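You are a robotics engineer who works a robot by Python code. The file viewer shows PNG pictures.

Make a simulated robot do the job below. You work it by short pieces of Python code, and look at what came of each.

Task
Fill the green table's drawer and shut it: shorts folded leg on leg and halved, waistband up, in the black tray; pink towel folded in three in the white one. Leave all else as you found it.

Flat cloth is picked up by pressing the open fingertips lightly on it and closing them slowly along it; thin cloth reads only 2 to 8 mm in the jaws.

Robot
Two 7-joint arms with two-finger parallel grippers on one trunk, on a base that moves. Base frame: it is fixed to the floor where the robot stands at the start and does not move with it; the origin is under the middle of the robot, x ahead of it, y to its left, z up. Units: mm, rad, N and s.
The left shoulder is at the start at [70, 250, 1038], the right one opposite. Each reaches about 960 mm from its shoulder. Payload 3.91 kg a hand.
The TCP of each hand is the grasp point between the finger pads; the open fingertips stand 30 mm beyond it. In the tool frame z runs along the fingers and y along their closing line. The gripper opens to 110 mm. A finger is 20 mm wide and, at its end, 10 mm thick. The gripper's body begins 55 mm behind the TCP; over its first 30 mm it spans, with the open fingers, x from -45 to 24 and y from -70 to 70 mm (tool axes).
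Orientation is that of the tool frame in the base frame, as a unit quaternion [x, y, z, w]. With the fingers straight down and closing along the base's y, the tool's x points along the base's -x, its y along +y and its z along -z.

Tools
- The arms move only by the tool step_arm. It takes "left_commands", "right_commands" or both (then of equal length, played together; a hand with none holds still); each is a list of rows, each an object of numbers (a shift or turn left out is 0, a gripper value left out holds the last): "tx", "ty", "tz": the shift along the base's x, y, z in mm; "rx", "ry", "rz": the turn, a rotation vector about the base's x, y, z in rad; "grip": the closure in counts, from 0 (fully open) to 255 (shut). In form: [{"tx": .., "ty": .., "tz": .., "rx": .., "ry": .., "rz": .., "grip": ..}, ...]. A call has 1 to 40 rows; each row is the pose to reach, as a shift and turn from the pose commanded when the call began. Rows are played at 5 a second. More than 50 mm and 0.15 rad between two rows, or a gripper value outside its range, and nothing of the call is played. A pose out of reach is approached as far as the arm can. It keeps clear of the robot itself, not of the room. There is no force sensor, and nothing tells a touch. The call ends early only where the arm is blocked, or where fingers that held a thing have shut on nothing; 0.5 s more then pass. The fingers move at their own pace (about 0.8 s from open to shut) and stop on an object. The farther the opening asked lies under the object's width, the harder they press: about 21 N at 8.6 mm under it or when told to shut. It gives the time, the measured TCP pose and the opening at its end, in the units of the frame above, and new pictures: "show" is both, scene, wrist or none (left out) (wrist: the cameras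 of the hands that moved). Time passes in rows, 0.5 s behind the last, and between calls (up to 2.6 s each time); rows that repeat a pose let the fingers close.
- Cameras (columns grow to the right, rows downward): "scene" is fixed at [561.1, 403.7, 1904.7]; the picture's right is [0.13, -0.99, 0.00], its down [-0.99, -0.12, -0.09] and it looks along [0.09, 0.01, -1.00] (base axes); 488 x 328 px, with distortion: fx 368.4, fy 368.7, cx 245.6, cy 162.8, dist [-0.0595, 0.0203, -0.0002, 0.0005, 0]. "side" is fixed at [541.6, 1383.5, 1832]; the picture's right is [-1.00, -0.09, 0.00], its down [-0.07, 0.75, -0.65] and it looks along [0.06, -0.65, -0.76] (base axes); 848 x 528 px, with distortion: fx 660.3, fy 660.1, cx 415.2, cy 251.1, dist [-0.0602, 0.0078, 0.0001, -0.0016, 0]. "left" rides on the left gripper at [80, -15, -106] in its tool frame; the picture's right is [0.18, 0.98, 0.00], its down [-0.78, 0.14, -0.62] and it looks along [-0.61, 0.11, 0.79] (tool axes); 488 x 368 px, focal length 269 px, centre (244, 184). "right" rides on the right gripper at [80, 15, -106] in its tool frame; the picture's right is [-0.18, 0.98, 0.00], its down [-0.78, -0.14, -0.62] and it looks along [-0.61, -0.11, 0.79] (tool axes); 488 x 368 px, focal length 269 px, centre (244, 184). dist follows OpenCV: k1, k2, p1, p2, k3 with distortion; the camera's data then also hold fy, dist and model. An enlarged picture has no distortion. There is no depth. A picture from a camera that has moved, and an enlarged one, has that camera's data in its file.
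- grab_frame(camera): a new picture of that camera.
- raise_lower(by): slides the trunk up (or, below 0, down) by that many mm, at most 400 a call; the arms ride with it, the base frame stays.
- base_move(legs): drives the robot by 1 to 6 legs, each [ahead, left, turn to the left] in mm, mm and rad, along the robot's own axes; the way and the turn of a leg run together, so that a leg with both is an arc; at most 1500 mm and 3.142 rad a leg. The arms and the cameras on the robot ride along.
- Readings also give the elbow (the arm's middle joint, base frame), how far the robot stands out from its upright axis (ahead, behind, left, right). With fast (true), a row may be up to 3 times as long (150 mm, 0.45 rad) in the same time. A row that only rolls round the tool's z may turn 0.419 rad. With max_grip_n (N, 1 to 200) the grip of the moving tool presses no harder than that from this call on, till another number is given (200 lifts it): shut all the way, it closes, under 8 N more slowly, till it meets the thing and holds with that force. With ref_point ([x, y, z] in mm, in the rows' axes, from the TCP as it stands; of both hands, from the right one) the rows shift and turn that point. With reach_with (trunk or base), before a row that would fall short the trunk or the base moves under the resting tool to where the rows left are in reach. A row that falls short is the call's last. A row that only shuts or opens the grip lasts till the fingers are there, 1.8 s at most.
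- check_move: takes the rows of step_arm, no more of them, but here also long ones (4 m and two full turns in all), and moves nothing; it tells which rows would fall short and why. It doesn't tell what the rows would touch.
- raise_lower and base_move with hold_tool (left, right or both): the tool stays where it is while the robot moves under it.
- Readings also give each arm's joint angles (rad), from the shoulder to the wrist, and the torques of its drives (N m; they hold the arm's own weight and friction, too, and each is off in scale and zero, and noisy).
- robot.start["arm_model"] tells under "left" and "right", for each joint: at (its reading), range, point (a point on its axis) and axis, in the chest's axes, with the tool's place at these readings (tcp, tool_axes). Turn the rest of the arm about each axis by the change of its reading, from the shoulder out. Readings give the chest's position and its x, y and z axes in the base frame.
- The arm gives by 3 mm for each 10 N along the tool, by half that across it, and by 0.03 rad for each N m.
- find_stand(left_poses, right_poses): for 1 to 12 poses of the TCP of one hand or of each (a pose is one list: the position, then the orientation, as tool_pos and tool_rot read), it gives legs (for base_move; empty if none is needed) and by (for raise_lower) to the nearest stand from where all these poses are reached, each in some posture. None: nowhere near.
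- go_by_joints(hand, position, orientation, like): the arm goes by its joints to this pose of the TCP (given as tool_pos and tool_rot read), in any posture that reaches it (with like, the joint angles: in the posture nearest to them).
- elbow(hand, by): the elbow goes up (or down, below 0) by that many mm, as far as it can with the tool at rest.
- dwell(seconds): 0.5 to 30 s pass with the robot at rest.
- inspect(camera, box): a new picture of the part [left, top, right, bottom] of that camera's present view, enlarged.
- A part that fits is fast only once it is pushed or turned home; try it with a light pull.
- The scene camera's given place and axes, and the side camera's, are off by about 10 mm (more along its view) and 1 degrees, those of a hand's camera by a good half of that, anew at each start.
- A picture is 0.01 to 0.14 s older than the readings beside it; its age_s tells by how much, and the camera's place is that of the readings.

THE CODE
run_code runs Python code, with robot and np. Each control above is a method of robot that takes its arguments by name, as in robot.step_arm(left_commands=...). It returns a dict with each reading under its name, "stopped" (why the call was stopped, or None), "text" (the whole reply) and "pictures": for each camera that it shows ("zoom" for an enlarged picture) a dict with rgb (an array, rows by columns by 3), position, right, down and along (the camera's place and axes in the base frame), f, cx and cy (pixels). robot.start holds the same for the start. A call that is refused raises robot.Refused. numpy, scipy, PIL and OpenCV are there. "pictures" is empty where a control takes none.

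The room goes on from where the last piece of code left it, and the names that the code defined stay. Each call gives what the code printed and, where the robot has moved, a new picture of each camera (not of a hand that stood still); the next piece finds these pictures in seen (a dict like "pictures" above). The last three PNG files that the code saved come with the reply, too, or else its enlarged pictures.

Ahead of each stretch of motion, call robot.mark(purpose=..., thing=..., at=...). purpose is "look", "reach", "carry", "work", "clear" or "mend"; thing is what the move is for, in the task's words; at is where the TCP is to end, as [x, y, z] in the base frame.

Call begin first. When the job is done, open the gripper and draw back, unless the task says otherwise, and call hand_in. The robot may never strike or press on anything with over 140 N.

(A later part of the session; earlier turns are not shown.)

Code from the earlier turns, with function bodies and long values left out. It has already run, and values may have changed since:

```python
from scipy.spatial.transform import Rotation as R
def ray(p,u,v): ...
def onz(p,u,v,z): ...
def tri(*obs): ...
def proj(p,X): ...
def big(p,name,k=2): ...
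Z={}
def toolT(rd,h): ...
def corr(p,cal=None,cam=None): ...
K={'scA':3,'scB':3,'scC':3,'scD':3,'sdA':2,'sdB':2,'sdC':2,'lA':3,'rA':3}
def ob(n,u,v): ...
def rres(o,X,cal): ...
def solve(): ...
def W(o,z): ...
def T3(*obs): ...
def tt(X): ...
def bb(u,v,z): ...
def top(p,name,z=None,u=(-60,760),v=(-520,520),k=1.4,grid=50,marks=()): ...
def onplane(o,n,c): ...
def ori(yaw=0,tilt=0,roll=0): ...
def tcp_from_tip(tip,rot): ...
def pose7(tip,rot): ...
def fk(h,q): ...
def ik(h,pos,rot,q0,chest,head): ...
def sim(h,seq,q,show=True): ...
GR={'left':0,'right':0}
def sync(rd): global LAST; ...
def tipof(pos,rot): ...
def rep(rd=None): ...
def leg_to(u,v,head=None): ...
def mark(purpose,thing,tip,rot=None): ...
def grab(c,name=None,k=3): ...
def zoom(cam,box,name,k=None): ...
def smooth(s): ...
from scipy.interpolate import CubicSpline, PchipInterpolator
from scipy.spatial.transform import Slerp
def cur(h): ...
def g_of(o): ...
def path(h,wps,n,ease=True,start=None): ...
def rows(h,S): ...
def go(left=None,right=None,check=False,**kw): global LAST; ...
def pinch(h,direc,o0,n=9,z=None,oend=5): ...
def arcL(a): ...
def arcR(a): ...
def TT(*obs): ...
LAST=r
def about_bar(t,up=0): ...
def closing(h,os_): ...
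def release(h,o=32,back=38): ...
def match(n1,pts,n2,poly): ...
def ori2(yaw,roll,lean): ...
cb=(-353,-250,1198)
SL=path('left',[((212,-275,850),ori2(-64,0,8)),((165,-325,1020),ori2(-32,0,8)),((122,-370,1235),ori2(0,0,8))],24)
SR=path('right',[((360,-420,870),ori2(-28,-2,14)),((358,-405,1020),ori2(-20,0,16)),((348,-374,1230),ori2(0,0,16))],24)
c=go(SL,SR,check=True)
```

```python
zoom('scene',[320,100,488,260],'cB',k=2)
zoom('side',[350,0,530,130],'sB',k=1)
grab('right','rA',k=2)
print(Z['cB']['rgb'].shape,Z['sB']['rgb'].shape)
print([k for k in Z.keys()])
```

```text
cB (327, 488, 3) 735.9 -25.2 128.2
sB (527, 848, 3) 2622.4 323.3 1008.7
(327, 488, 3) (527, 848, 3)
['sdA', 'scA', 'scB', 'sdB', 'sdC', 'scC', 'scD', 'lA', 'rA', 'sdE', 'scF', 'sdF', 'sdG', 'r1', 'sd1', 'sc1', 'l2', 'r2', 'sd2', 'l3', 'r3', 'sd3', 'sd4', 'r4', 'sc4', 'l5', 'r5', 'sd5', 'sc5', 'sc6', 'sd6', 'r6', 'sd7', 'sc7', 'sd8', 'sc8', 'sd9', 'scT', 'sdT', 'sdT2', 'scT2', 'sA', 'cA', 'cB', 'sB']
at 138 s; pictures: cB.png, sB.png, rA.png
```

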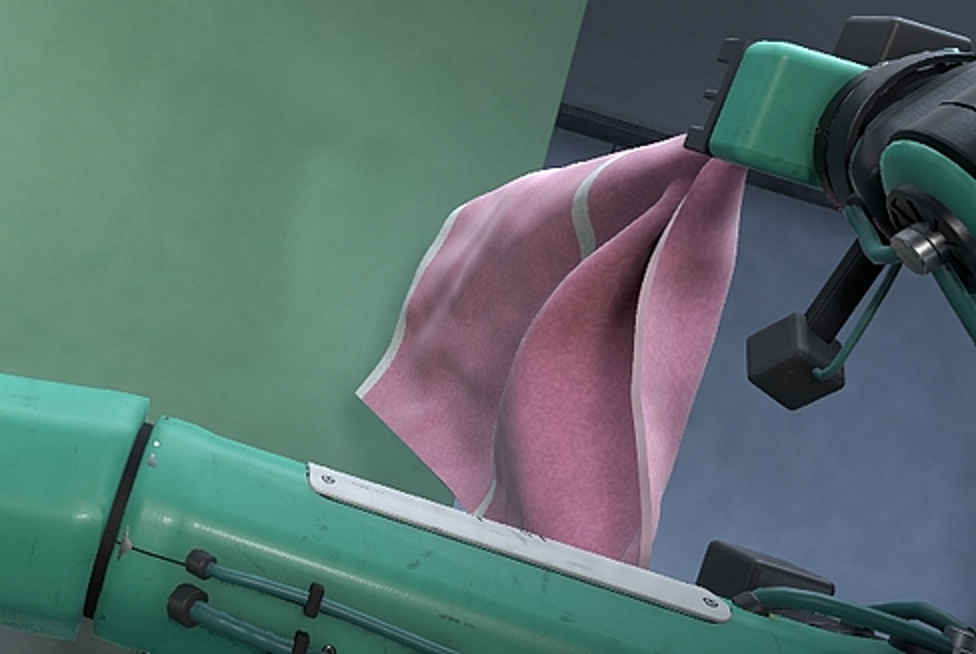

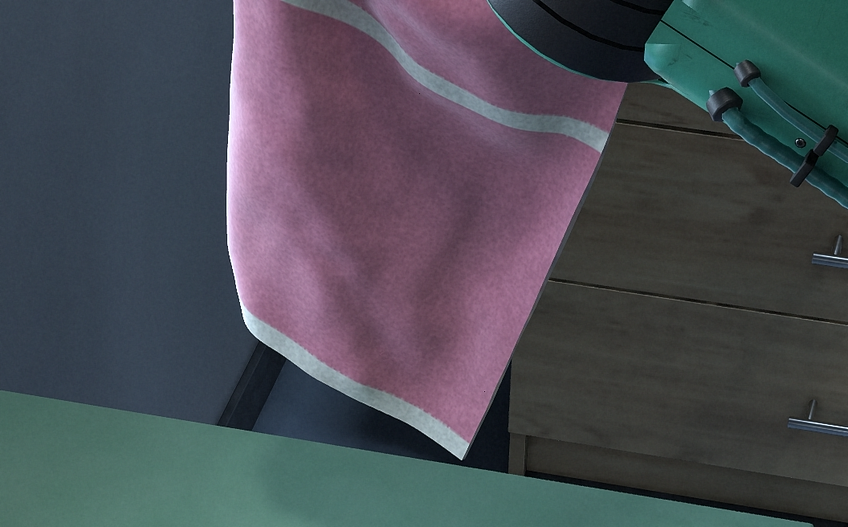

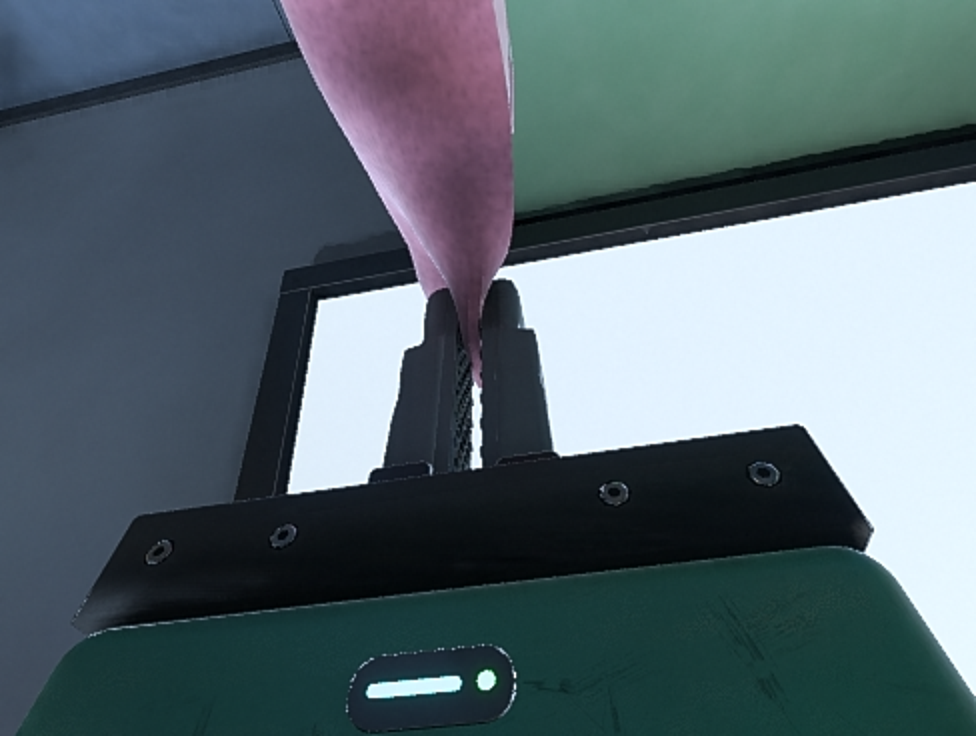

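```python
print(TT(ob('cB',358,395),ob('sB',463,459)))
print(TT(ob('cB',460,207),ob('sB',243,322)))
print(TT(ob('cB',482,517),ob('sB',603,143)))
for n in ['sd7','sc7','sd8','sc8','sd9','scT','sdT','sdT2','scT2','sc6','sd6','sc5','sd5']:
    print(n,Z[n]['rgb'].shape)
big(Z['sd6'],'a.png',1); big(Z['sc5'],'b.png',2); big(Z['sdA'],'c.png',1)
```

```text
(array([ 204.8, -341. ,  853.1]), [0.4, 0.4])
(array([ 344.1, -356.9,  913.8]), [2.1, 2.1])
(array([ 140.9, -372.7, 1055. ]), [0.2, 0.2])
sd7 (527, 848, 3)
sc7 (327, 488, 3)
sd8 (527, 848, 3)
sc8 (327, 488, 3)
sd9 (527, 848, 3)
scT (327, 488, 3)
sdT (527, 848, 3)
sdT2 (527, 848, 3)
scT2 (327, 488, 3)
sc6 (327, 488, 3)
sd6 (527, 848, 3)
sc5 (327, 488, 3)
sd5 (527, 848, 3)
at 138 s; pictures: a.png, b.png, c.png
```

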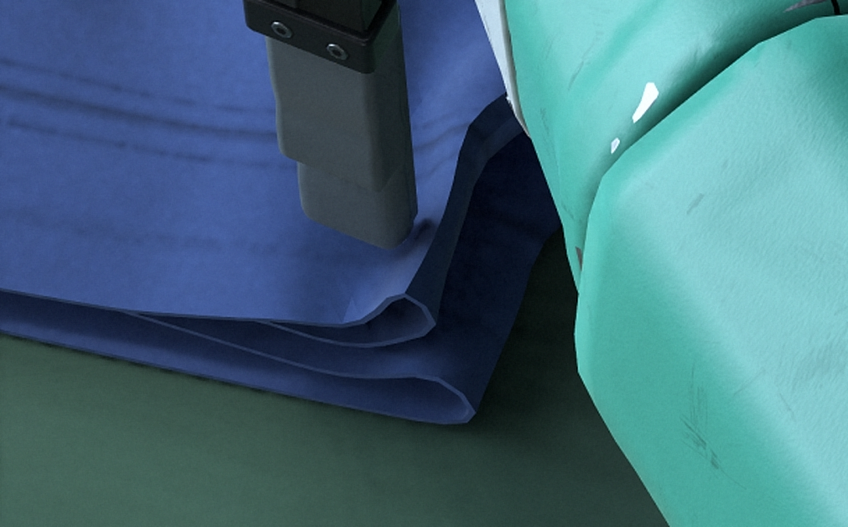

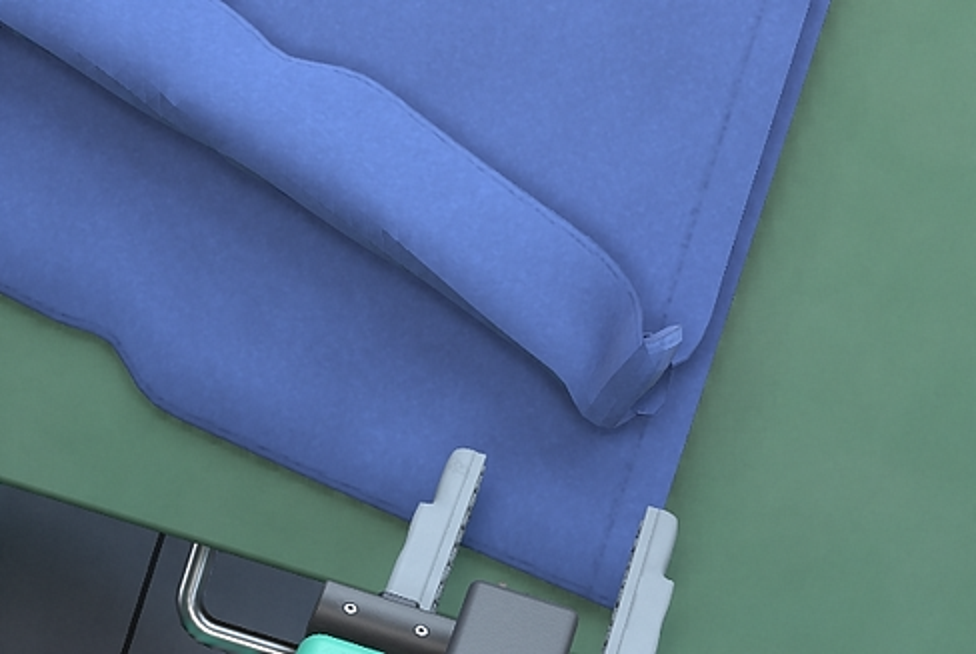

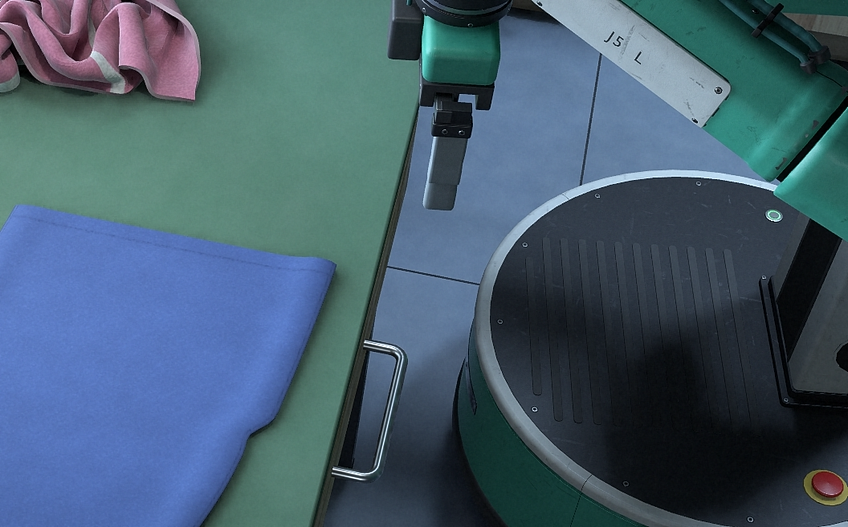

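```python
zoom('scene',[375,120,470,200],'cC',k=2)
zoom('scene',[375,180,470,260],'cD',k=2)
grab('left','lB',k=2)
```

```text
cC (327, 488, 3) 1479.5 -477.4 175.0
cD (327, 488, 3) 1470.3 -474.1 -69.2
at 138 s; pictures: cC.png, cD.png, lB.png
```

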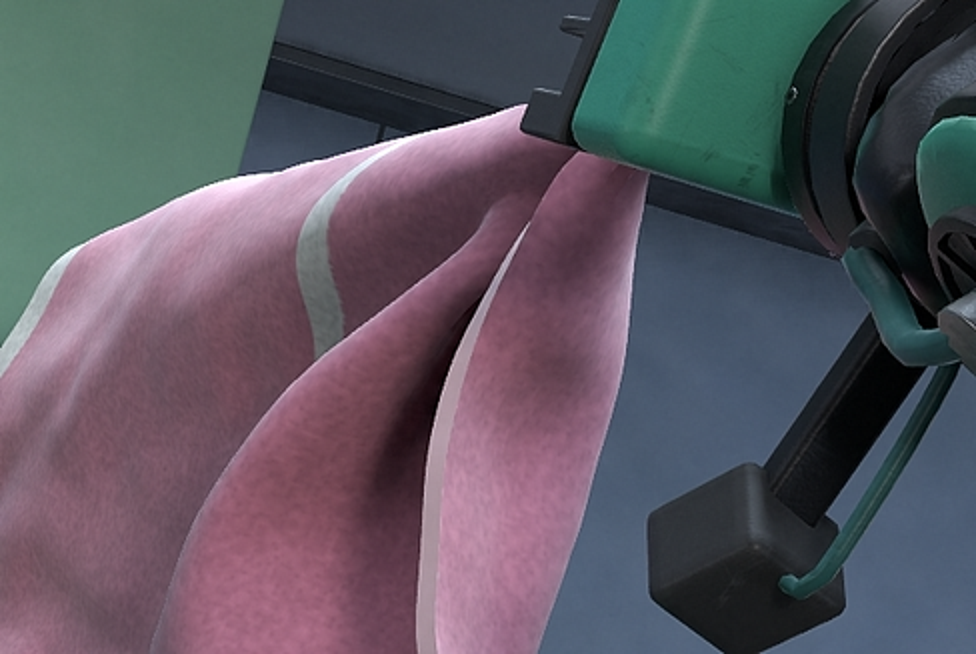

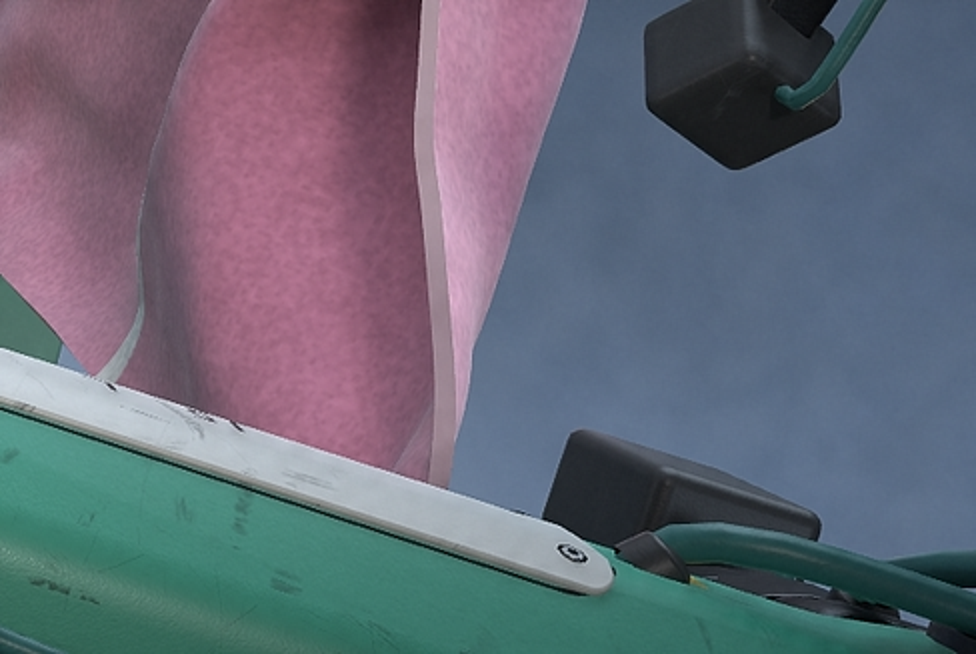

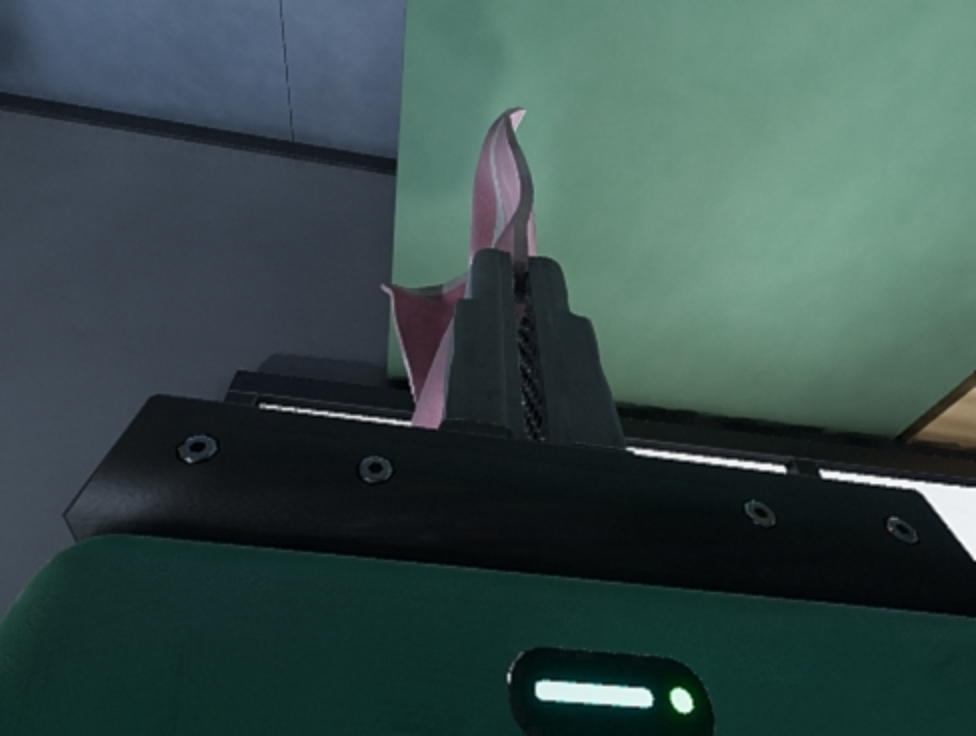

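```python
def pj(name,P):
    q=corr(Z[name]); X=bb(*P); d=X-q['position']; a=d@q['along']; x=d@q['right']/a; y=d@q['down']/a
    if q.get('dist') is not None:
        k1,k2,p1,p2,k3=q['dist']; r2=x*x+y*y; s=1+k1*r2+k2*r2*r2
        x,y=x*s+2*p1*x*y+p2*(r2+2*x*x), y*s+p1*(r2+2*y*y)+2*p2*x*y
    return np.round(np.array([q['cx']+q['f']*x,q['cy']+q.get('fy',q['f'])*y])*K[name],0)
print(pj('cC',cur('right')[0]),pj('cB',cur('right')[0]),pj('cB',cur('left')[0]),pj('cD',cur('left')[0]))
print(pj('lB',(205,-341,853)),pj('lB',(344,-357,914)),pj('lB',cur('left')[0]))
o=ob('lB',385,288)
for z in (880,900,920,940,960,980): print(z, W(o,z))
```

```text
[628.  66.] [737. 115.] [613. 586.] [377. 521.]
[519. 105.] [475. 268.] [505. 285.]
880 [796.2 -38.6 880. ]
900 [780.9 -33.4 900. ]
920 [765.6 -28.3 920. ]
940 [750.2 -23.1 940. ]
960 [734.9 -17.9 960. ]
980 [719.6 -12.7 980. ]
at 138 s; pictures: none, as the robot has not moved
```

```python
o=ob('lB',385,288)
for z in (860,880,900,920,940,960,980): 
    P=tt(W(o,z)); print(z, P, np.linalg.norm(P-[344,-357,914]).round(), np.linalg.norm(P-[205,-341,853]).round(), np.linalg.norm(P-cur('right')[0]).round(), pj('cB',P),pj('sB',P))
big(Z['scT'],'a.png',2); big(Z['sd9'],'b.png',1); big(Z['sc8'],'c.png',2)
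```

```text
860 [ 428.7 -452.1  860. ] 138.0 250.0 387.0 [591. 140.] [166. 290.]
880 [ 412.8 -449.6  880. ] 120.0 236.0 364.0 [595. 156.] [187. 269.]
900 [ 396.8 -447.   900. ] 105.0 224.0 341.0 [598. 172.] [208. 247.]
920 [ 380.8 -444.5  920. ] 95.0 215.0 320.0 [602. 188.] [230. 225.]
940 [ 364.9 -441.9  940. ] 91.0 208.0 298.0 [606. 206.] [253. 202.]
960 [ 348.9 -439.4  960. ] 94.0 205.0 278.0 [610. 224.] [276. 179.]
980 [ 332.9 -436.9  980. ] 104.0 204.0 258.0 [614. 243.] [300. 155.]
at 138 s; pictures: a.png, b.png, c.png
```

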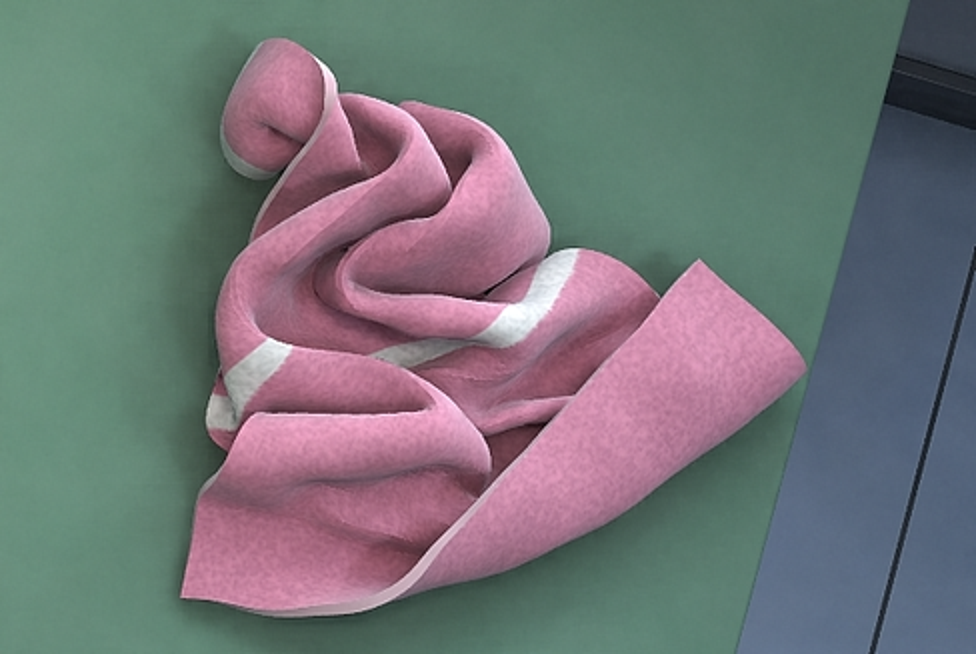

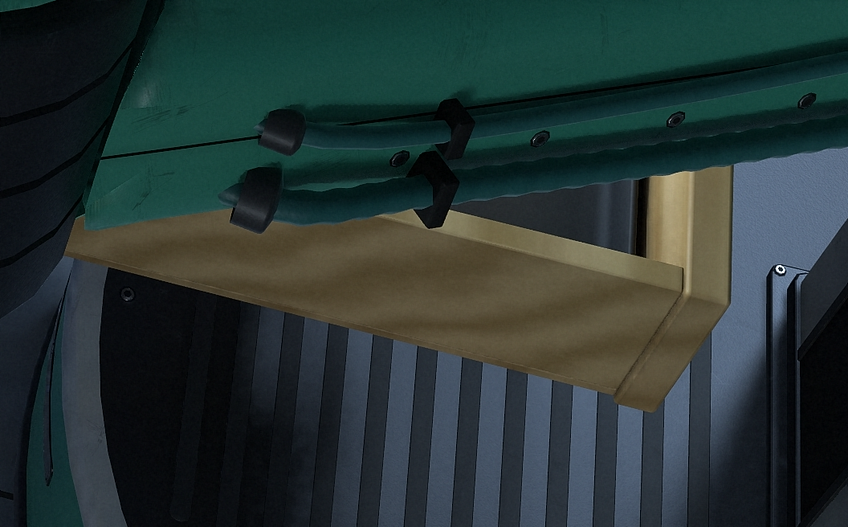

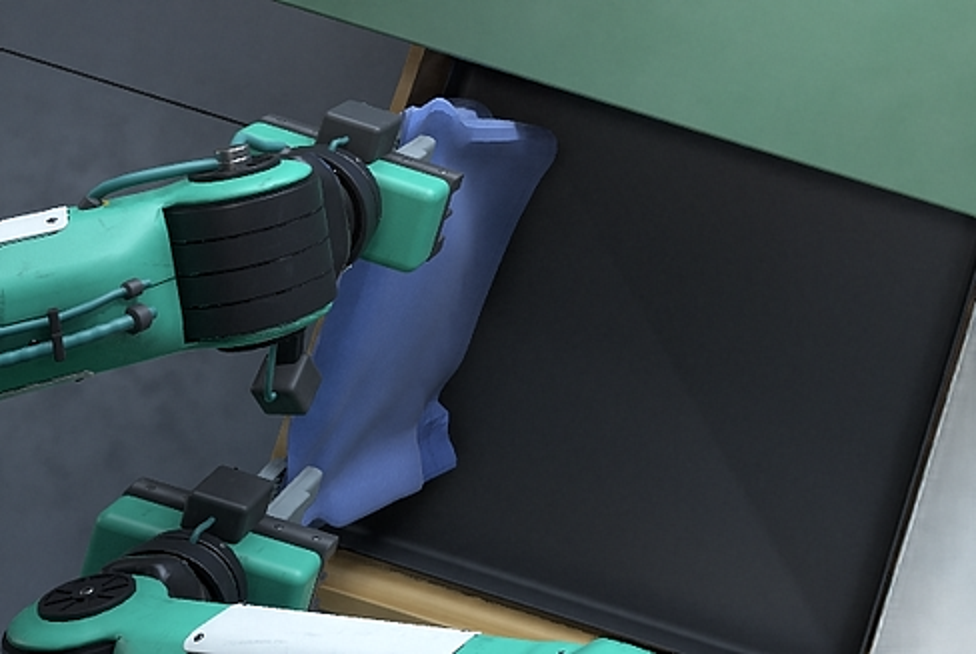

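```python
qL=np.array(LAST['left_joint angles']); qR=np.array(LAST['right_joint angles'])
for B in [(-463,-280,1198),(-463,-300,1198)]:
    print(B)
    dv=B[1]+250
    sim('left',[((12,-370+dv,1235),ori2(0,0,8),B),((-10,-455,1170),ori2(0,-10,8),B),((-10,-410,1130),ori2(0,-15,8),B),((-10,-220,960),ori2(0,-25,8),B),((-10,-20,775),ori2(0,-30,8),B),((-10,-140,880),ori2(0,0,8),B),((-10,-250,780),ori2(0,25,8),B),((10,-395,760),ori2(0,0,8),B)],qL)
    sim('right',[((238,-374+dv,1230),ori2(0,0,16),B),((208,-455,1090),ori2(0,0,16),B),((208,-410,1050),ori2(0,0,16),B),((208,-220,880),ori2(0,10,16),B),((208,-110,775),ori2(0,25,16),B),((215,-30,760),ori2(0,0,12),B),((215,-140,880),ori2(0,10,16),B),((215,-250,780),ori2(0,25,16),B),((215,-395,760),ori2(0,0,12),B)],qR)
am=robot.start['arm_model']
print([j['range'] for j in am['left']['joints']] if 'joints' in am['left'] else am['left'])
```

```text
(-463, -280, 1198)
l [  12 -400 1235] [ 2.   0.  -1.4  1.5  1.9 -1.8  1.5] 0.0 [ -35.  -39. 1372.]
l [ -10 -455 1170] [ 1.9 -0.  -1.4  1.6  1.7 -1.5  1.7] 0.0 [ -18.  -52. 1329.]
l [ -10 -410 1130] [ 1.8  0.2 -1.4  1.8  1.7 -1.4  1.7] 0.0 [ -10.   13. 1294.]
l [ -10 -220  960] [ 1.5  0.8 -1.6  2.2  1.4 -1.1  1.5] 0.0 [-101.  237. 1171.]
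l [-10 -20 775] [ 1.1  1.2 -1.8  2.   1.5 -0.6  0.7] 0.0 [-257.  338. 1133.]
l [ -10 -140  880] [ 1.5  0.7 -1.8  2.2  1.2 -1.4  1.5] 0.0 [ -87.  221. 1167.]
l [ -10 -250  780] [ 1.3  0.1 -1.9  1.8  1.2 -1.7  1.7] 0.0 [  -9.    4. 1105.]
l [  10 -395  760] [ 1.2  0.  -1.8  1.6  1.1 -1.4  1.7] 0.0 [ -18.  -36. 1068.]
r [ 238 -404 1230] [ 2.1  0.4 -1.8  1.3 -1.3  1.5 -2.3] 0.0 [ -70. -673. 1381.]
r [ 208 -455 1090] [ 2.   0.6 -1.9  1.6 -1.5  1.3 -2.2] 0.0 [ -82. -745. 1323.]
r [ 208 -410 1050] [ 1.9  0.5 -1.9  1.6 -1.5  1.3 -2.1] 0.0 [ -58. -714. 1310.]
r [ 208 -220  880] [ 1.6  0.2 -1.9  1.4 -1.7  1.  -1.8] 0.0 [   1. -577. 1203.]
r [ 208 -110  775] [ 1.3 -0.  -1.9  1.1 -1.8  0.7 -1.8] 0.0 [  -8. -507. 1104.]
r [215 -30 760] [ 1.2 -0.4 -1.6  0.6 -2.1  1.1 -2.1] 32.4 [ -60. -364. 1061.]
r [ 215 -140  880] [ 1.3 -0.  -1.5  1.2 -2.   1.3 -1.9] 0.0 [ -10. -509. 1097.]
r [ 215 -250  780] [ 1.1  0.3 -1.4  1.4 -2.   0.9 -2.1] 0.0 [ -54. -641. 1021.]
r [ 215 -395  760] [ 1.2  0.4 -1.6  1.4 -2.1  1.2 -2.1] 0.0 [ -52. -680. 1059.]
(-463, -300, 1198)
l [  12 -420 1235] [ 2.   0.  -1.4  1.5  1.9 -1.8  1.5] 0.0 [ -35.  -59. 1372.]
l [ -10 -455 1170] [ 1.9  0.  -1.4  1.7  1.8 -1.6  1.7] 0.0 [ -17.  -52. 1327.]
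l [ -10 -410 1130] [ 1.8  0.2 -1.4  1.9  1.7 -1.4  1.7] 0.0 [ -12.   13. 1291.]
l [ -10 -220  960] [ 1.5  0.8 -1.6  2.3  1.4 -1.1  1.5] 0.0 [-117.  234. 1170.]
l [-10 -20 775] [ 1.1  1.3 -1.7  2.   1.5 -0.6  0.6] 0.0 [-270.  323. 1136.]
l [ -10 -140  880] [ 1.5  0.8 -1.8  2.2  1.2 -1.4  1.5] 0.0 [-104.  219. 1162.]
l [ -10 -250  780] [ 1.3  0.2 -1.9  1.8  1.2 -1.7  1.7] 0.0 [ -13.    7. 1099.]
l [  10 -395  760] [ 1.2  0.1 -1.8  1.6  1.1 -1.4  1.7] 0.0 [ -21.  -34. 1062.]
r [ 238 -424 1230] [ 2.1  0.4 -1.8  1.3 -1.3  1.5 -2.3] 0.0 [ -70. -693. 1381.]
r [ 208 -455 1090] [ 2.   0.6 -1.9  1.6 -1.5  1.3 -2.1] 0.0 [ -74. -751. 1326.]
r [ 208 -410 1050] [ 1.9  0.5 -1.9  1.6 -1.5  1.3 -2. ] 0.0 [ -51. -719. 1312.]
r [ 208 -220  880] [ 1.6  0.1 -1.9  1.3 -1.7  1.  -1.8] 0.0 [   3. -578. 1202.]
r [ 208 -110  775] [ 1.3 -0.1 -1.9  1.  -1.8  0.7 -1.8] 0.0 [ -10. -506. 1102.]
r [215 -30 760] [ 1.2 -0.4 -1.6  0.6 -2.1  1.1 -2. ] 44.7 [ -60. -384. 1059.]
r [ 215 -140  880] [ 1.3 -0.1 -1.5  1.1 -2.   1.3 -1.9] 0.0 [ -11. -508. 1099.]
r [ 215 -250  780] [ 1.1  0.3 -1.4  1.3 -2.1  0.9 -2. ] 0.0 [ -50. -645. 1021.]
r [ 215 -395  760] [ 1.2  0.4 -1.6  1.3 -2.1  1.2 -2.1] 0.0 [ -46. -685. 1059.]
{'at': [2.60508, 1.43484, -2.22529, 2.02179, 1.85197, -1.84534, 0.58538], 'range': [[-1.15192, 2.96706], [-0.40143, 2.56563], [-2.56563, 2.56563], [0.03491, 2.51327], [-2.86234, 2.86234], [-2.00713, 2.00713], [-3.00197, 3.00197]], 'point': [[66.5, 173.0, 0.8], [66.5, 248.6, 0.9], [74.8, 367.4, 15.1], [112.5, 642.6, 55.5], [216.7, 596.9, 93.9], [418.3, 463.8, 164.1], [418.7, 463.5, 109.1]], 'axis': [[0.0, -1.0, -0.0014], [-0.8612, -0.0007, 0.5082], [-0.0689, -0.9906, -0.1182], [0.3767, 0.0838, -0.9225], [-0.8013, 0.5291, -0.2792], [-0.551, -0.8345, -0.0001], [-0.0071, 0.0046, 1.0]], 'slides': [False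, False, False, False, False, False, False], 'tcp': [419.7, 462.9, -25.9], 'tool_axes': [[-1.0, -0.0019, -0.0071], [-0.0018, 1.0, -0.0046], [0.0071, -0.0046, -1.0]]}
at 138 s; pictures: none, as the robot has not moved
```

```python
mark('carry','pink towel',(-10,-452,1235),ori2(0,-10,8))
r=robot.base_move(legs=[leg_to(-463,-272)]); sync(r); rep(r)
print(cur('left')[0],cur('right')[0])
SL=path('left',[((-10,-452,1235),ori2(0,-8,8))],7)
SR=path('right',[((209,-452,1162),ori2(0,0,16))],7)
c=go(SL,SR,check=True)
if 'every row' in c['text']:
    go(SL,SR)
```

```text
t 139.4 stopped None base [-465.6 -270.6] -0.003 chest z 1198.5
  left tip [  11.2 -395.6 1235.3] err [0. 0. 0.] rot 0.0 open 2.9 q [2.016, 0.016, -1.382, 1.522, 1.869, -1.77, 1.553] tau [27.66, 5.31, 13.54, -5.23, 0.17, -0.07, 0.14]
  right tip [ 237.5 -403.6 1229.3] err [0. 0. 0.] rot 0.0 open 4.8 q [2.105, 0.443, -1.773, 1.346, -1.332, 1.532, -2.255] tau [23.98, -1.57, 8.1, -4.01, -0.14, 0.13, -0.09]
[  11.2 -395.6 1235.3] [ 237.5 -403.6 1229.3]
left n 7 max step 10.0 0.025
right n 7 max step 15.6 0.003
every row is in reach
t 141.5 stopped None base [-465.4 -270.6] -0.003 chest z 1198.4
  left tip [ -11.3 -452.1 1235.1] err [-1.3 -0.1  0.1] rot 0.004 open 2.9 q [1.995, -0.052, -1.34, 1.513, 1.833, -1.658, 1.646] tau [26.58, 5.93, 13.42, -4.48, 0.08, 0.1, 0.05]
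  right tip [ 207.9 -452.4 1162.1] err [-1.1 -0.4  0.1] rot 0.005 open 4.8 q [2.053, 0.62, -1.805, 1.585, -1.41, 1.449, -2.208] tau [22.27, -3.32, 9.0, -3.76, -0.13, 0.07, -0.1]
at 142 s; pictures: scene, right, left, side
```

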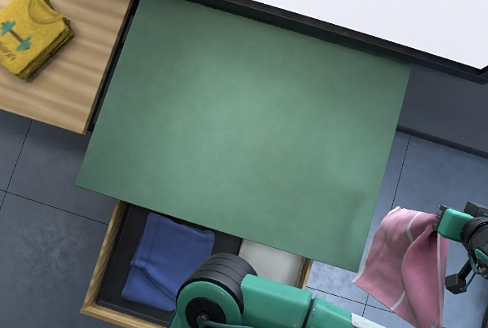

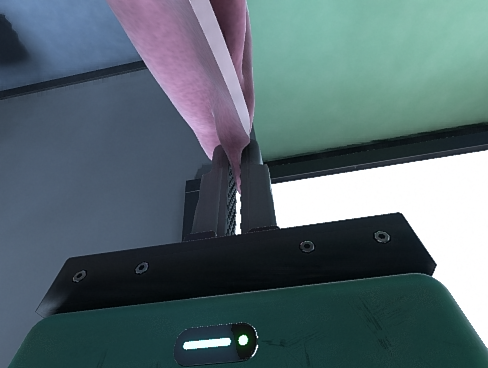

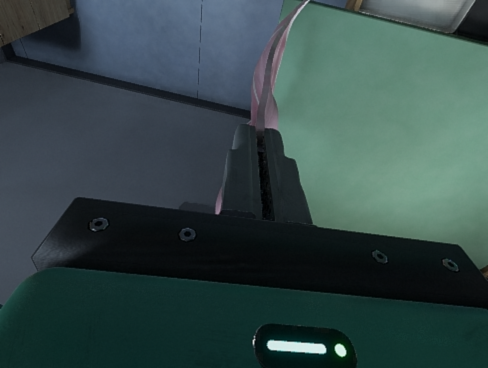

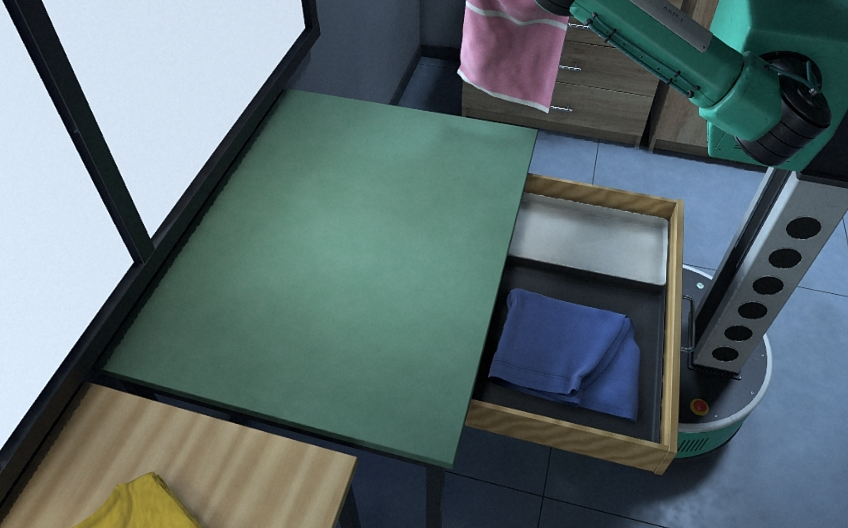

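```python
zoom('scene',[330,180,488,328],'cB',k=2)
zoom('side',[420,0,600,130],'sB',k=1)
```

```text
cB (327, 488, 3) 788.3 -61.8 -37.0
sB (527, 848, 3) 2605.1 43.9 1005.6
at 144 s; pictures: cB.png, sB.png
```

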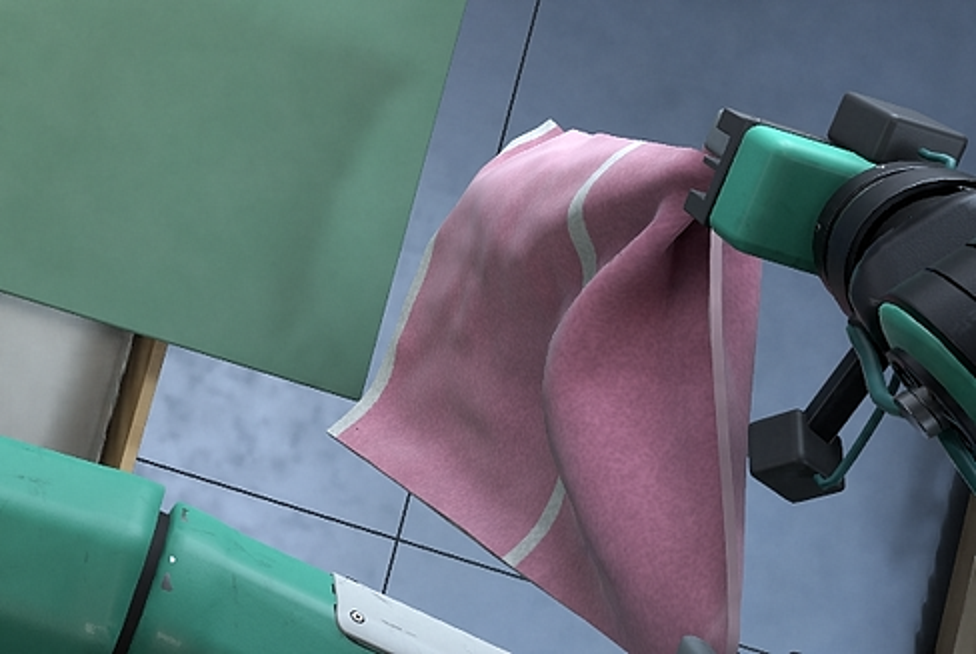

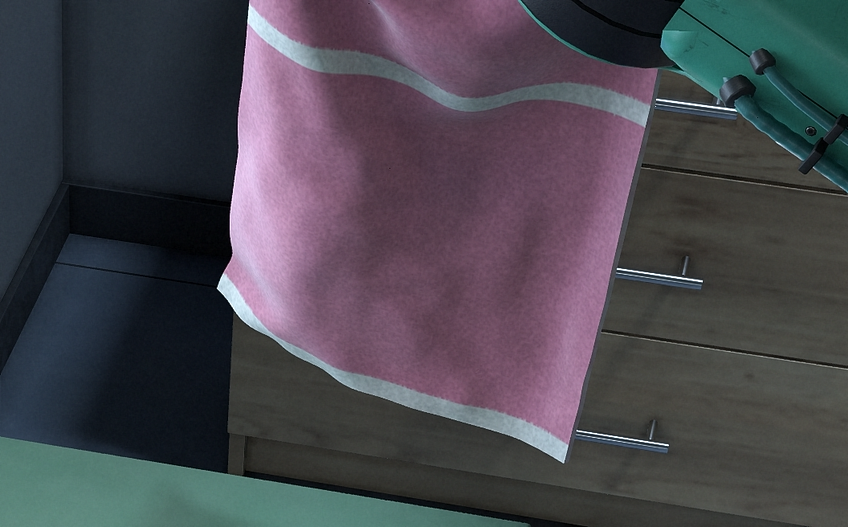

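```python
a=TT(ob('cB',328,433),ob('sB',564,463)); b=TT(ob('cB',551,120),ob('sB',217,288)); c=TT(ob('cB',509,564),ob('sB',647,117)); d=TT(ob('cB',636,143),ob('sB',249,17))
for x in (a,b,c,d): print(x)
n=np.linalg.norm
print(n(a[0]-b[0]),n(a[0]-c[0]),n(c[0]-cur('left')[0]),n(a[0]-cur('left')[0]),n(b[0]-cur('right')[0]),n(b[0]-d[0]),n(d[0]-cur('right')[0]))
```

```text
(array([ -17.4, -415.8,  840. ]), [0.8, 0.8])
(array([ 219.8, -490.9,  874. ]), [0.5, 0.5])
(array([ -27.9, -452.2, 1053. ]), [0.9, 0.9])
(array([ 199.9, -448.3, 1082.2]), [0.8, 0.8])
251.09808500266863 216.32644712186246 182.9042647025864 396.73660740663547 290.84112691651586 213.52206709198578 80.35323625489835
at 144 s; pictures: none, as the robot has not moved
```

```python
B=(-465,-271,1118)
sim('right',[((209,-452,1082),ori2(0,0,16),B),((203,-300,972),ori2(0,8,16),B),((205,-160,820),ori2(0,25,16),B),((215,-30,760),ori2(0,0,12),B),((215,-10,760),ori2(0,10,14),B),((215,-395,760),ori2(0,0,12),B)],np.array(LAST['right_joint angles']))
sim('left',[((-10,-452,1155),ori2(0,-8,8),B),((-10,-300,1070),ori2(0,-12,8),B),((-10,-200,965),ori2(0,-15,8),B),((-10,-130,890),ori2(0,-18,8),B),((-10,-20,775),ori2(0,-25,8),B),((-10,-140,880),ori2(0,0,8),B),((-10,-250,780),ori2(0,25,8),B),((10,-395,760),ori2(0,0,8),B)],np.array(LAST['left_joint angles']))
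```

```text
r [ 209 -452 1082] [ 2.   0.6 -1.8  1.5 -1.4  1.4 -2.2] 0.0 [ -92. -733. 1269.]
r [ 203 -300  972] [ 1.9  0.4 -1.8  1.6 -1.5  1.2 -1.9] 0.0 [ -34. -653. 1221.]
r [ 205 -160  820] [ 1.5  0.2 -1.8  1.4 -1.7  0.8 -1.8] 0.0 [  -2. -577. 1105.]
r [215 -30 760] [ 1.3 -0.4 -1.6  0.6 -2.   1.3 -2.1] 16.8 [ -46. -355. 1028.]
r [215 -10 760] [ 1.3 -0.4 -1.6  0.6 -1.9  1.2 -2.1] 4.0 [ -47. -355. 1024.]
r [ 215 -395  760] [ 1.4  0.5 -1.6  1.5 -1.9  1.3 -2.1] 0.0 [ -43. -691. 1045.]
l [ -10 -452 1155] [ 2.  -0.  -1.3  1.5  1.8 -1.7  1.6] 0.0 [ -36.  -62. 1284.]
l [ -10 -300 1070] [ 1.8  0.4 -1.4  2.   1.7 -1.5  1.6] 0.0 [ -33.  109. 1215.]
l [ -10 -200  965] [ 1.6  0.7 -1.5  2.2  1.6 -1.4  1.5] 0.0 [ -83.  223. 1140.]
l [ -10 -130  890] [ 1.5  0.9 -1.5  2.3  1.4 -1.2  1.4] 0.0 [-150.  291. 1098.]
l [-10 -20 775] [ 1.3  1.3 -1.7  2.2  1.4 -0.9  0.9] 0.0 [-262.  351. 1074.]
l [ -10 -140  880] [ 1.6  0.7 -1.7  2.2  1.4 -1.5  1.5] 0.0 [ -85.  227. 1129.]
l [ -10 -250  780] [ 1.5  0.1 -1.9  1.8  1.3 -1.7  1.7] 0.0 [  -1.   10. 1084.]
l [  10 -395  760] [ 1.4  0.  -1.8  1.7  1.2 -1.4  1.7] 0.0 [  -5.  -31. 1043.]
at 144 s; pictures: none, as the robot has not moved
```

```python
mark('carry','pink towel',(-10,-135,895),ori2(0,-18,8))
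r=robot.raise_lower(by=-80); sync(r); rep(r)
WL=[((-10,-430,1150),ori2(0,-8,8)),((-10,-365,1125),ori2(0,-10,8)),((-10,-300,1070),ori2(0,-12,8)),((-10,-200,965),ori2(0,-15,8)),((-10,-135,895),ori2(0,-18,8))]
WR=[((205,-430,1062),ori2(0,0,16)),((203,-365,1031),ori2(0,2,16)),((202,-300,972),ori2(0,8,16)),((203,-208,874),ori2(0,18,16)),((206,-165,825),ori2(0,25,16))]
def multi(h,wps,ns,start=None):
    """smooth curve through waypoints at given row counts"""
    t0,r0,g0=start if start is not None else (*cur(h),GR[h])
    T=np.array([t0]+[np.array(w[0],float) for w in wps]); Rs=[r0]; G=[g0]
    for w in wps:
        Rs.append(w[1] if w[1] is not None else Rs[-1]); G.append(G[-1] if len(w)<3 or w[2] is None else g_of(w[2]))
    s=np.r_[0,np.cumsum(ns)]; f=PchipInterpolator(s,T); sl=Slerp(s,R.concatenate(Rs))
    return [(f(i),sl(i),float(np.interp(i,s,G))) for i in range(1,s[-1]+1)]
ns=[3,4,4,6,5]
SL=multi('left',WL,ns); SR=multi('right',WR,ns)
print([round(float(np.linalg.norm(a[0]-b[0]))) for a,b in zip(SL,SR)])
c=go(SL,SR,check=True)
if 'every row' in c['text']:
    go(SL,SR)
    top(grab('scene'),'top',u=(-120,330),v=(-480,120),k=1.5)
    zoom('side',[380,40,620,230],'sB',k=1)
```

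```text
t 145.5 stopped None base [-465.4 -270.6] -0.003 chest z 1118.0
  left tip [ -12.  -452.3 1156.6] err [0. 0. 0.] rot 0.0 open 2.9 q [2.002, -0.054, -1.344, 1.508, 1.84, -1.655, 1.641] tau [26.13, 6.65, 13.11, -4.64, 0.05, 0.19, 0.08]
  right tip [ 207.1 -452.3 1083.9] err [0. 0. 0.] rot 0.0 open 4.8 q [2.065, 0.616, -1.822, 1.583, -1.398, 1.44, -2.211] tau [21.2, -3.45, 8.44, -3.97, -0.27, -0.05, -0.09]
[231, 232, 232, 233, 233, 233, 233, 233, 233, 233, 234, 234, 234, 233, 233, 233, 232, 231, 230, 230, 229, 229]
left n 22 max step 25.5 0.01
right n 22 max step 23.9 0.029
every row is in reach
t 151.1 stopped None base [-465.4 -270.6] -0.003 chest z 1118.0
  left tip [  -8.8 -135.2  894.1] err [ 1.2 -0.2 -0.9] rot 0.006 open 2.9 q [1.477, 0.932, -1.511, 2.292, 1.442, -1.255, 1.388] tau [21.88, 1.96, 11.8, -0.06, 0.09, 0.37, -0.02]
  right tip [ 207.  -164.6  822.9] err [ 1.   0.4 -2.1] rot 0.009 open 5.0 q [1.574, 0.202, -1.84, 1.428, -1.698, 0.819, -1.775] tau [25.02, -0.53, 8.98, -0.75, -0.11, -0.3, 0.01]
sB (527, 848, 3) 1803.3 188.4 584.3
at 151 s; pictures: scene, right, left, side, top.png, sB.png
```

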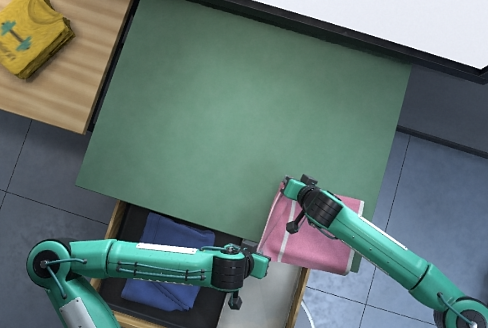

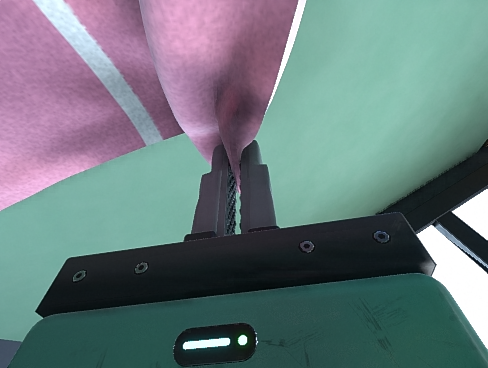

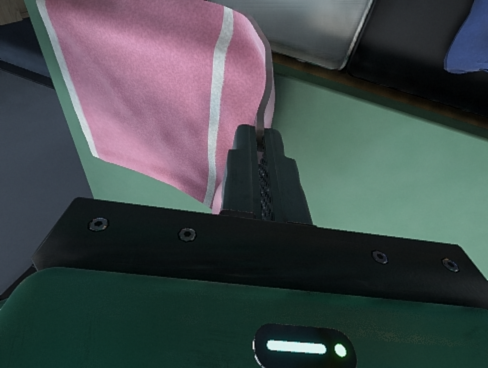

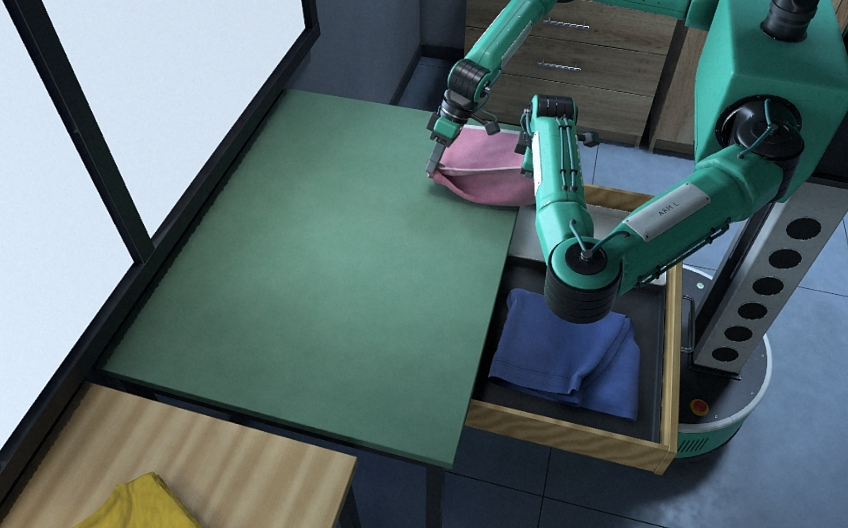

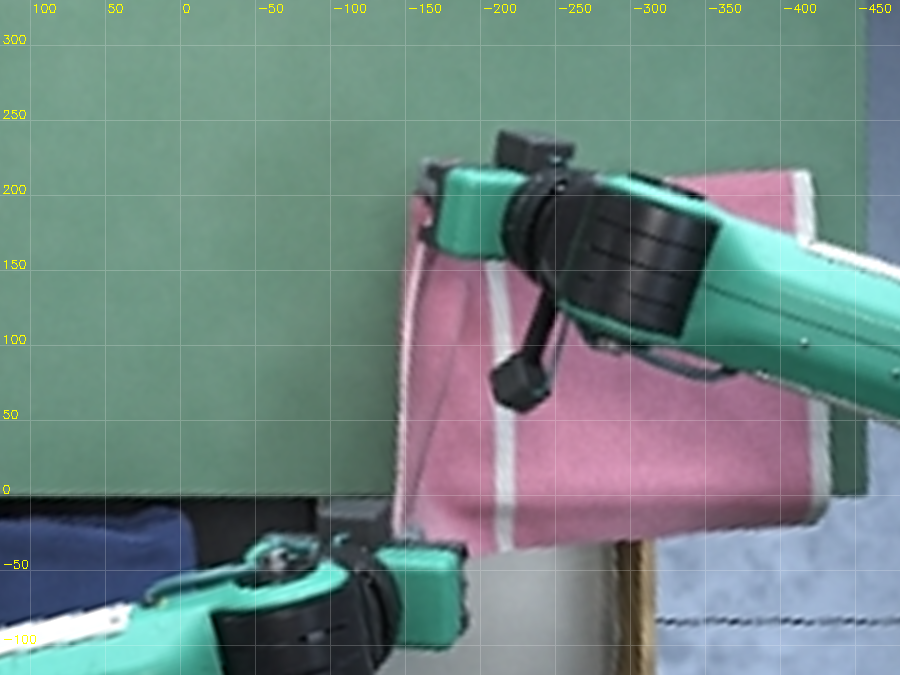

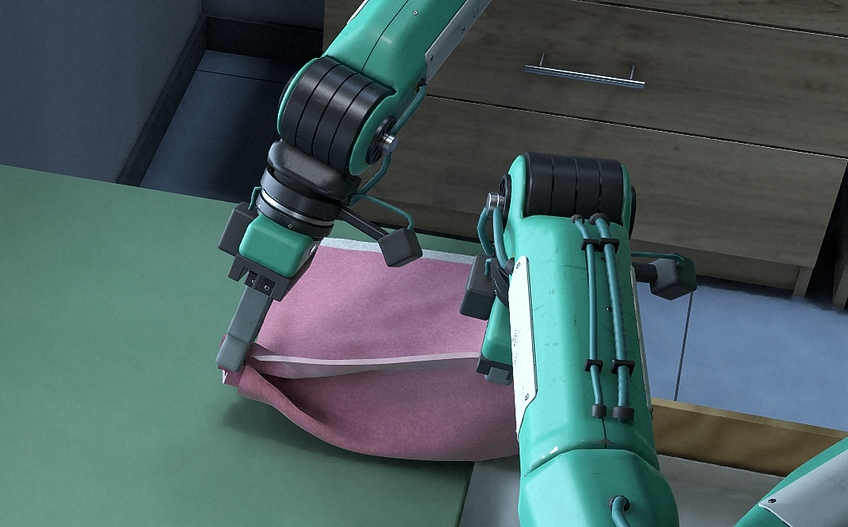

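```python
zoom('side',[425,145,505,205],'sC',k=1)
grab('left','lB',k=2)
zoom('scene',[245,165,375,285],'cB',k=2)
```

```text
sC (527, 848, 3) 5764.7 -12.6 929.1
cB (327, 488, 3) 992.9 68.1 -6.0
at 151 s; pictures: sC.png, lB.png, cB.png
```

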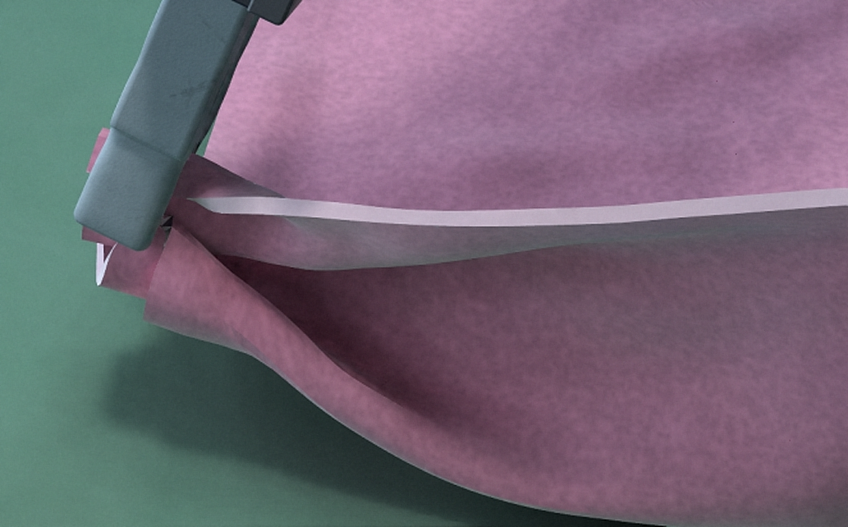

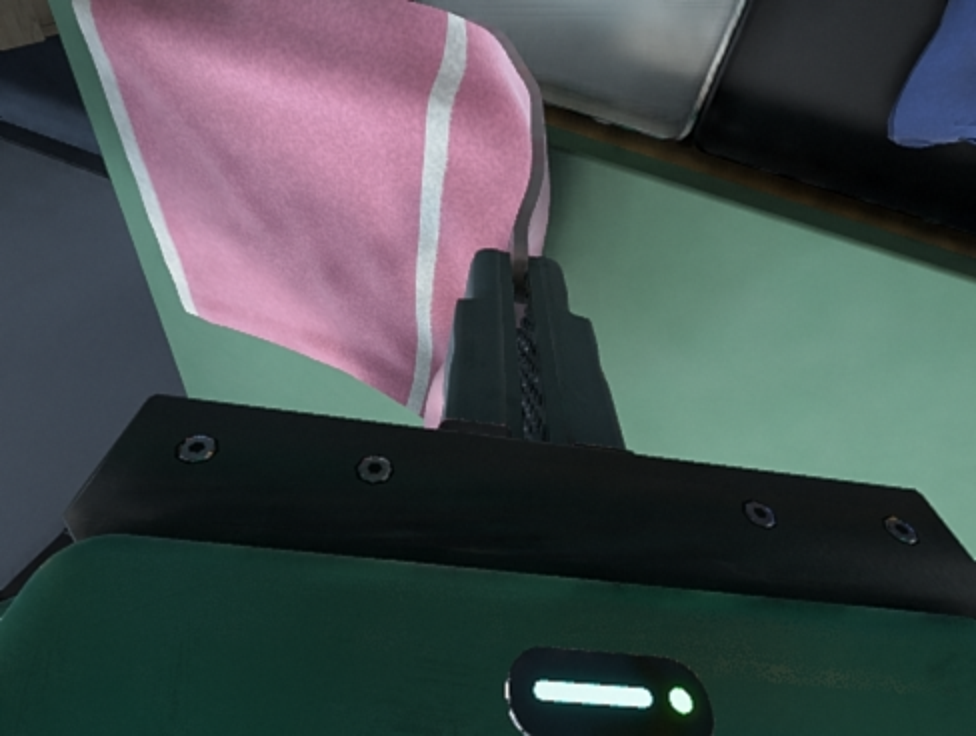

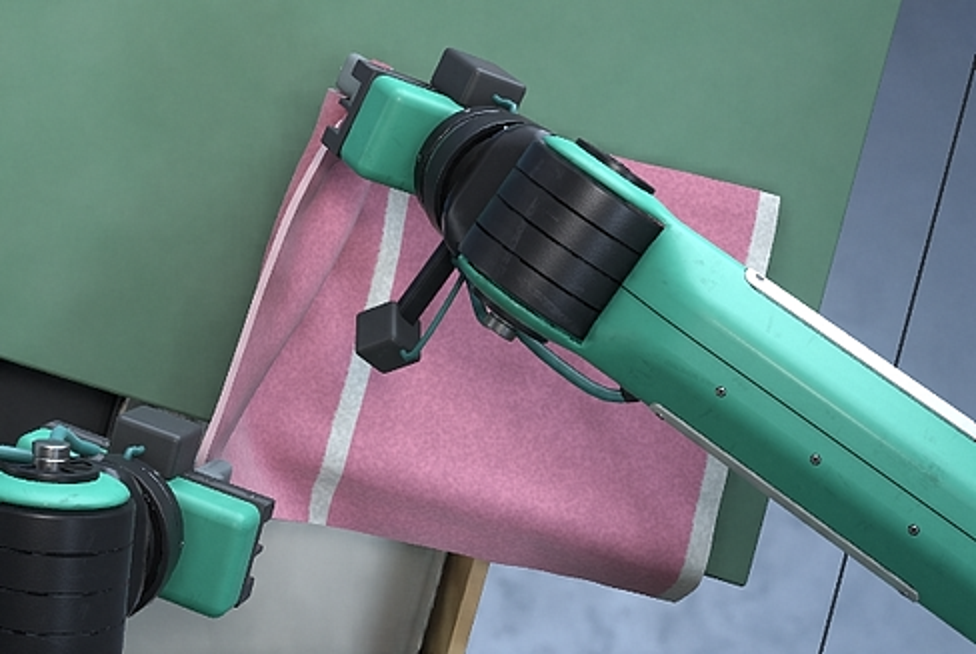

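```python
for nm,px in [('far hem',('lB',186,313)),('far mid',('lB',300,355)),('far stripe',('lB',414,410)),('far hem sc',('cB',781,197)),('far sel sc',('cB',620,157))]:
    print(nm,tt(W(ob(*px),759)))
print('near stripe',TT(ob('cB',317,524),ob('lB',456,14)))
grab('right','rB',k=2)
for px in [(325,283),(5,418),(150,355)]: print(tt(W(ob('rB',*px),759)))
```

```text
far hem [ 230.2 -419.9  759. ]
far mid [ 226.1 -311.7  759. ]
far stripe [ 237.7 -209.5  759. ]
far hem sc [ 216.3 -421.6  759. ]
far sel sc [ 211.3 -326.8  759. ]
near stripe (array([ -36.9, -217. ,  751.2]), [3.1, 3.1])
[ 221.8 -202.3  759. ]
[ 213.2 -319.3  759. ]
[ 216.1 -269.2  759. ]
at 151 s; pictures: rB.png
```

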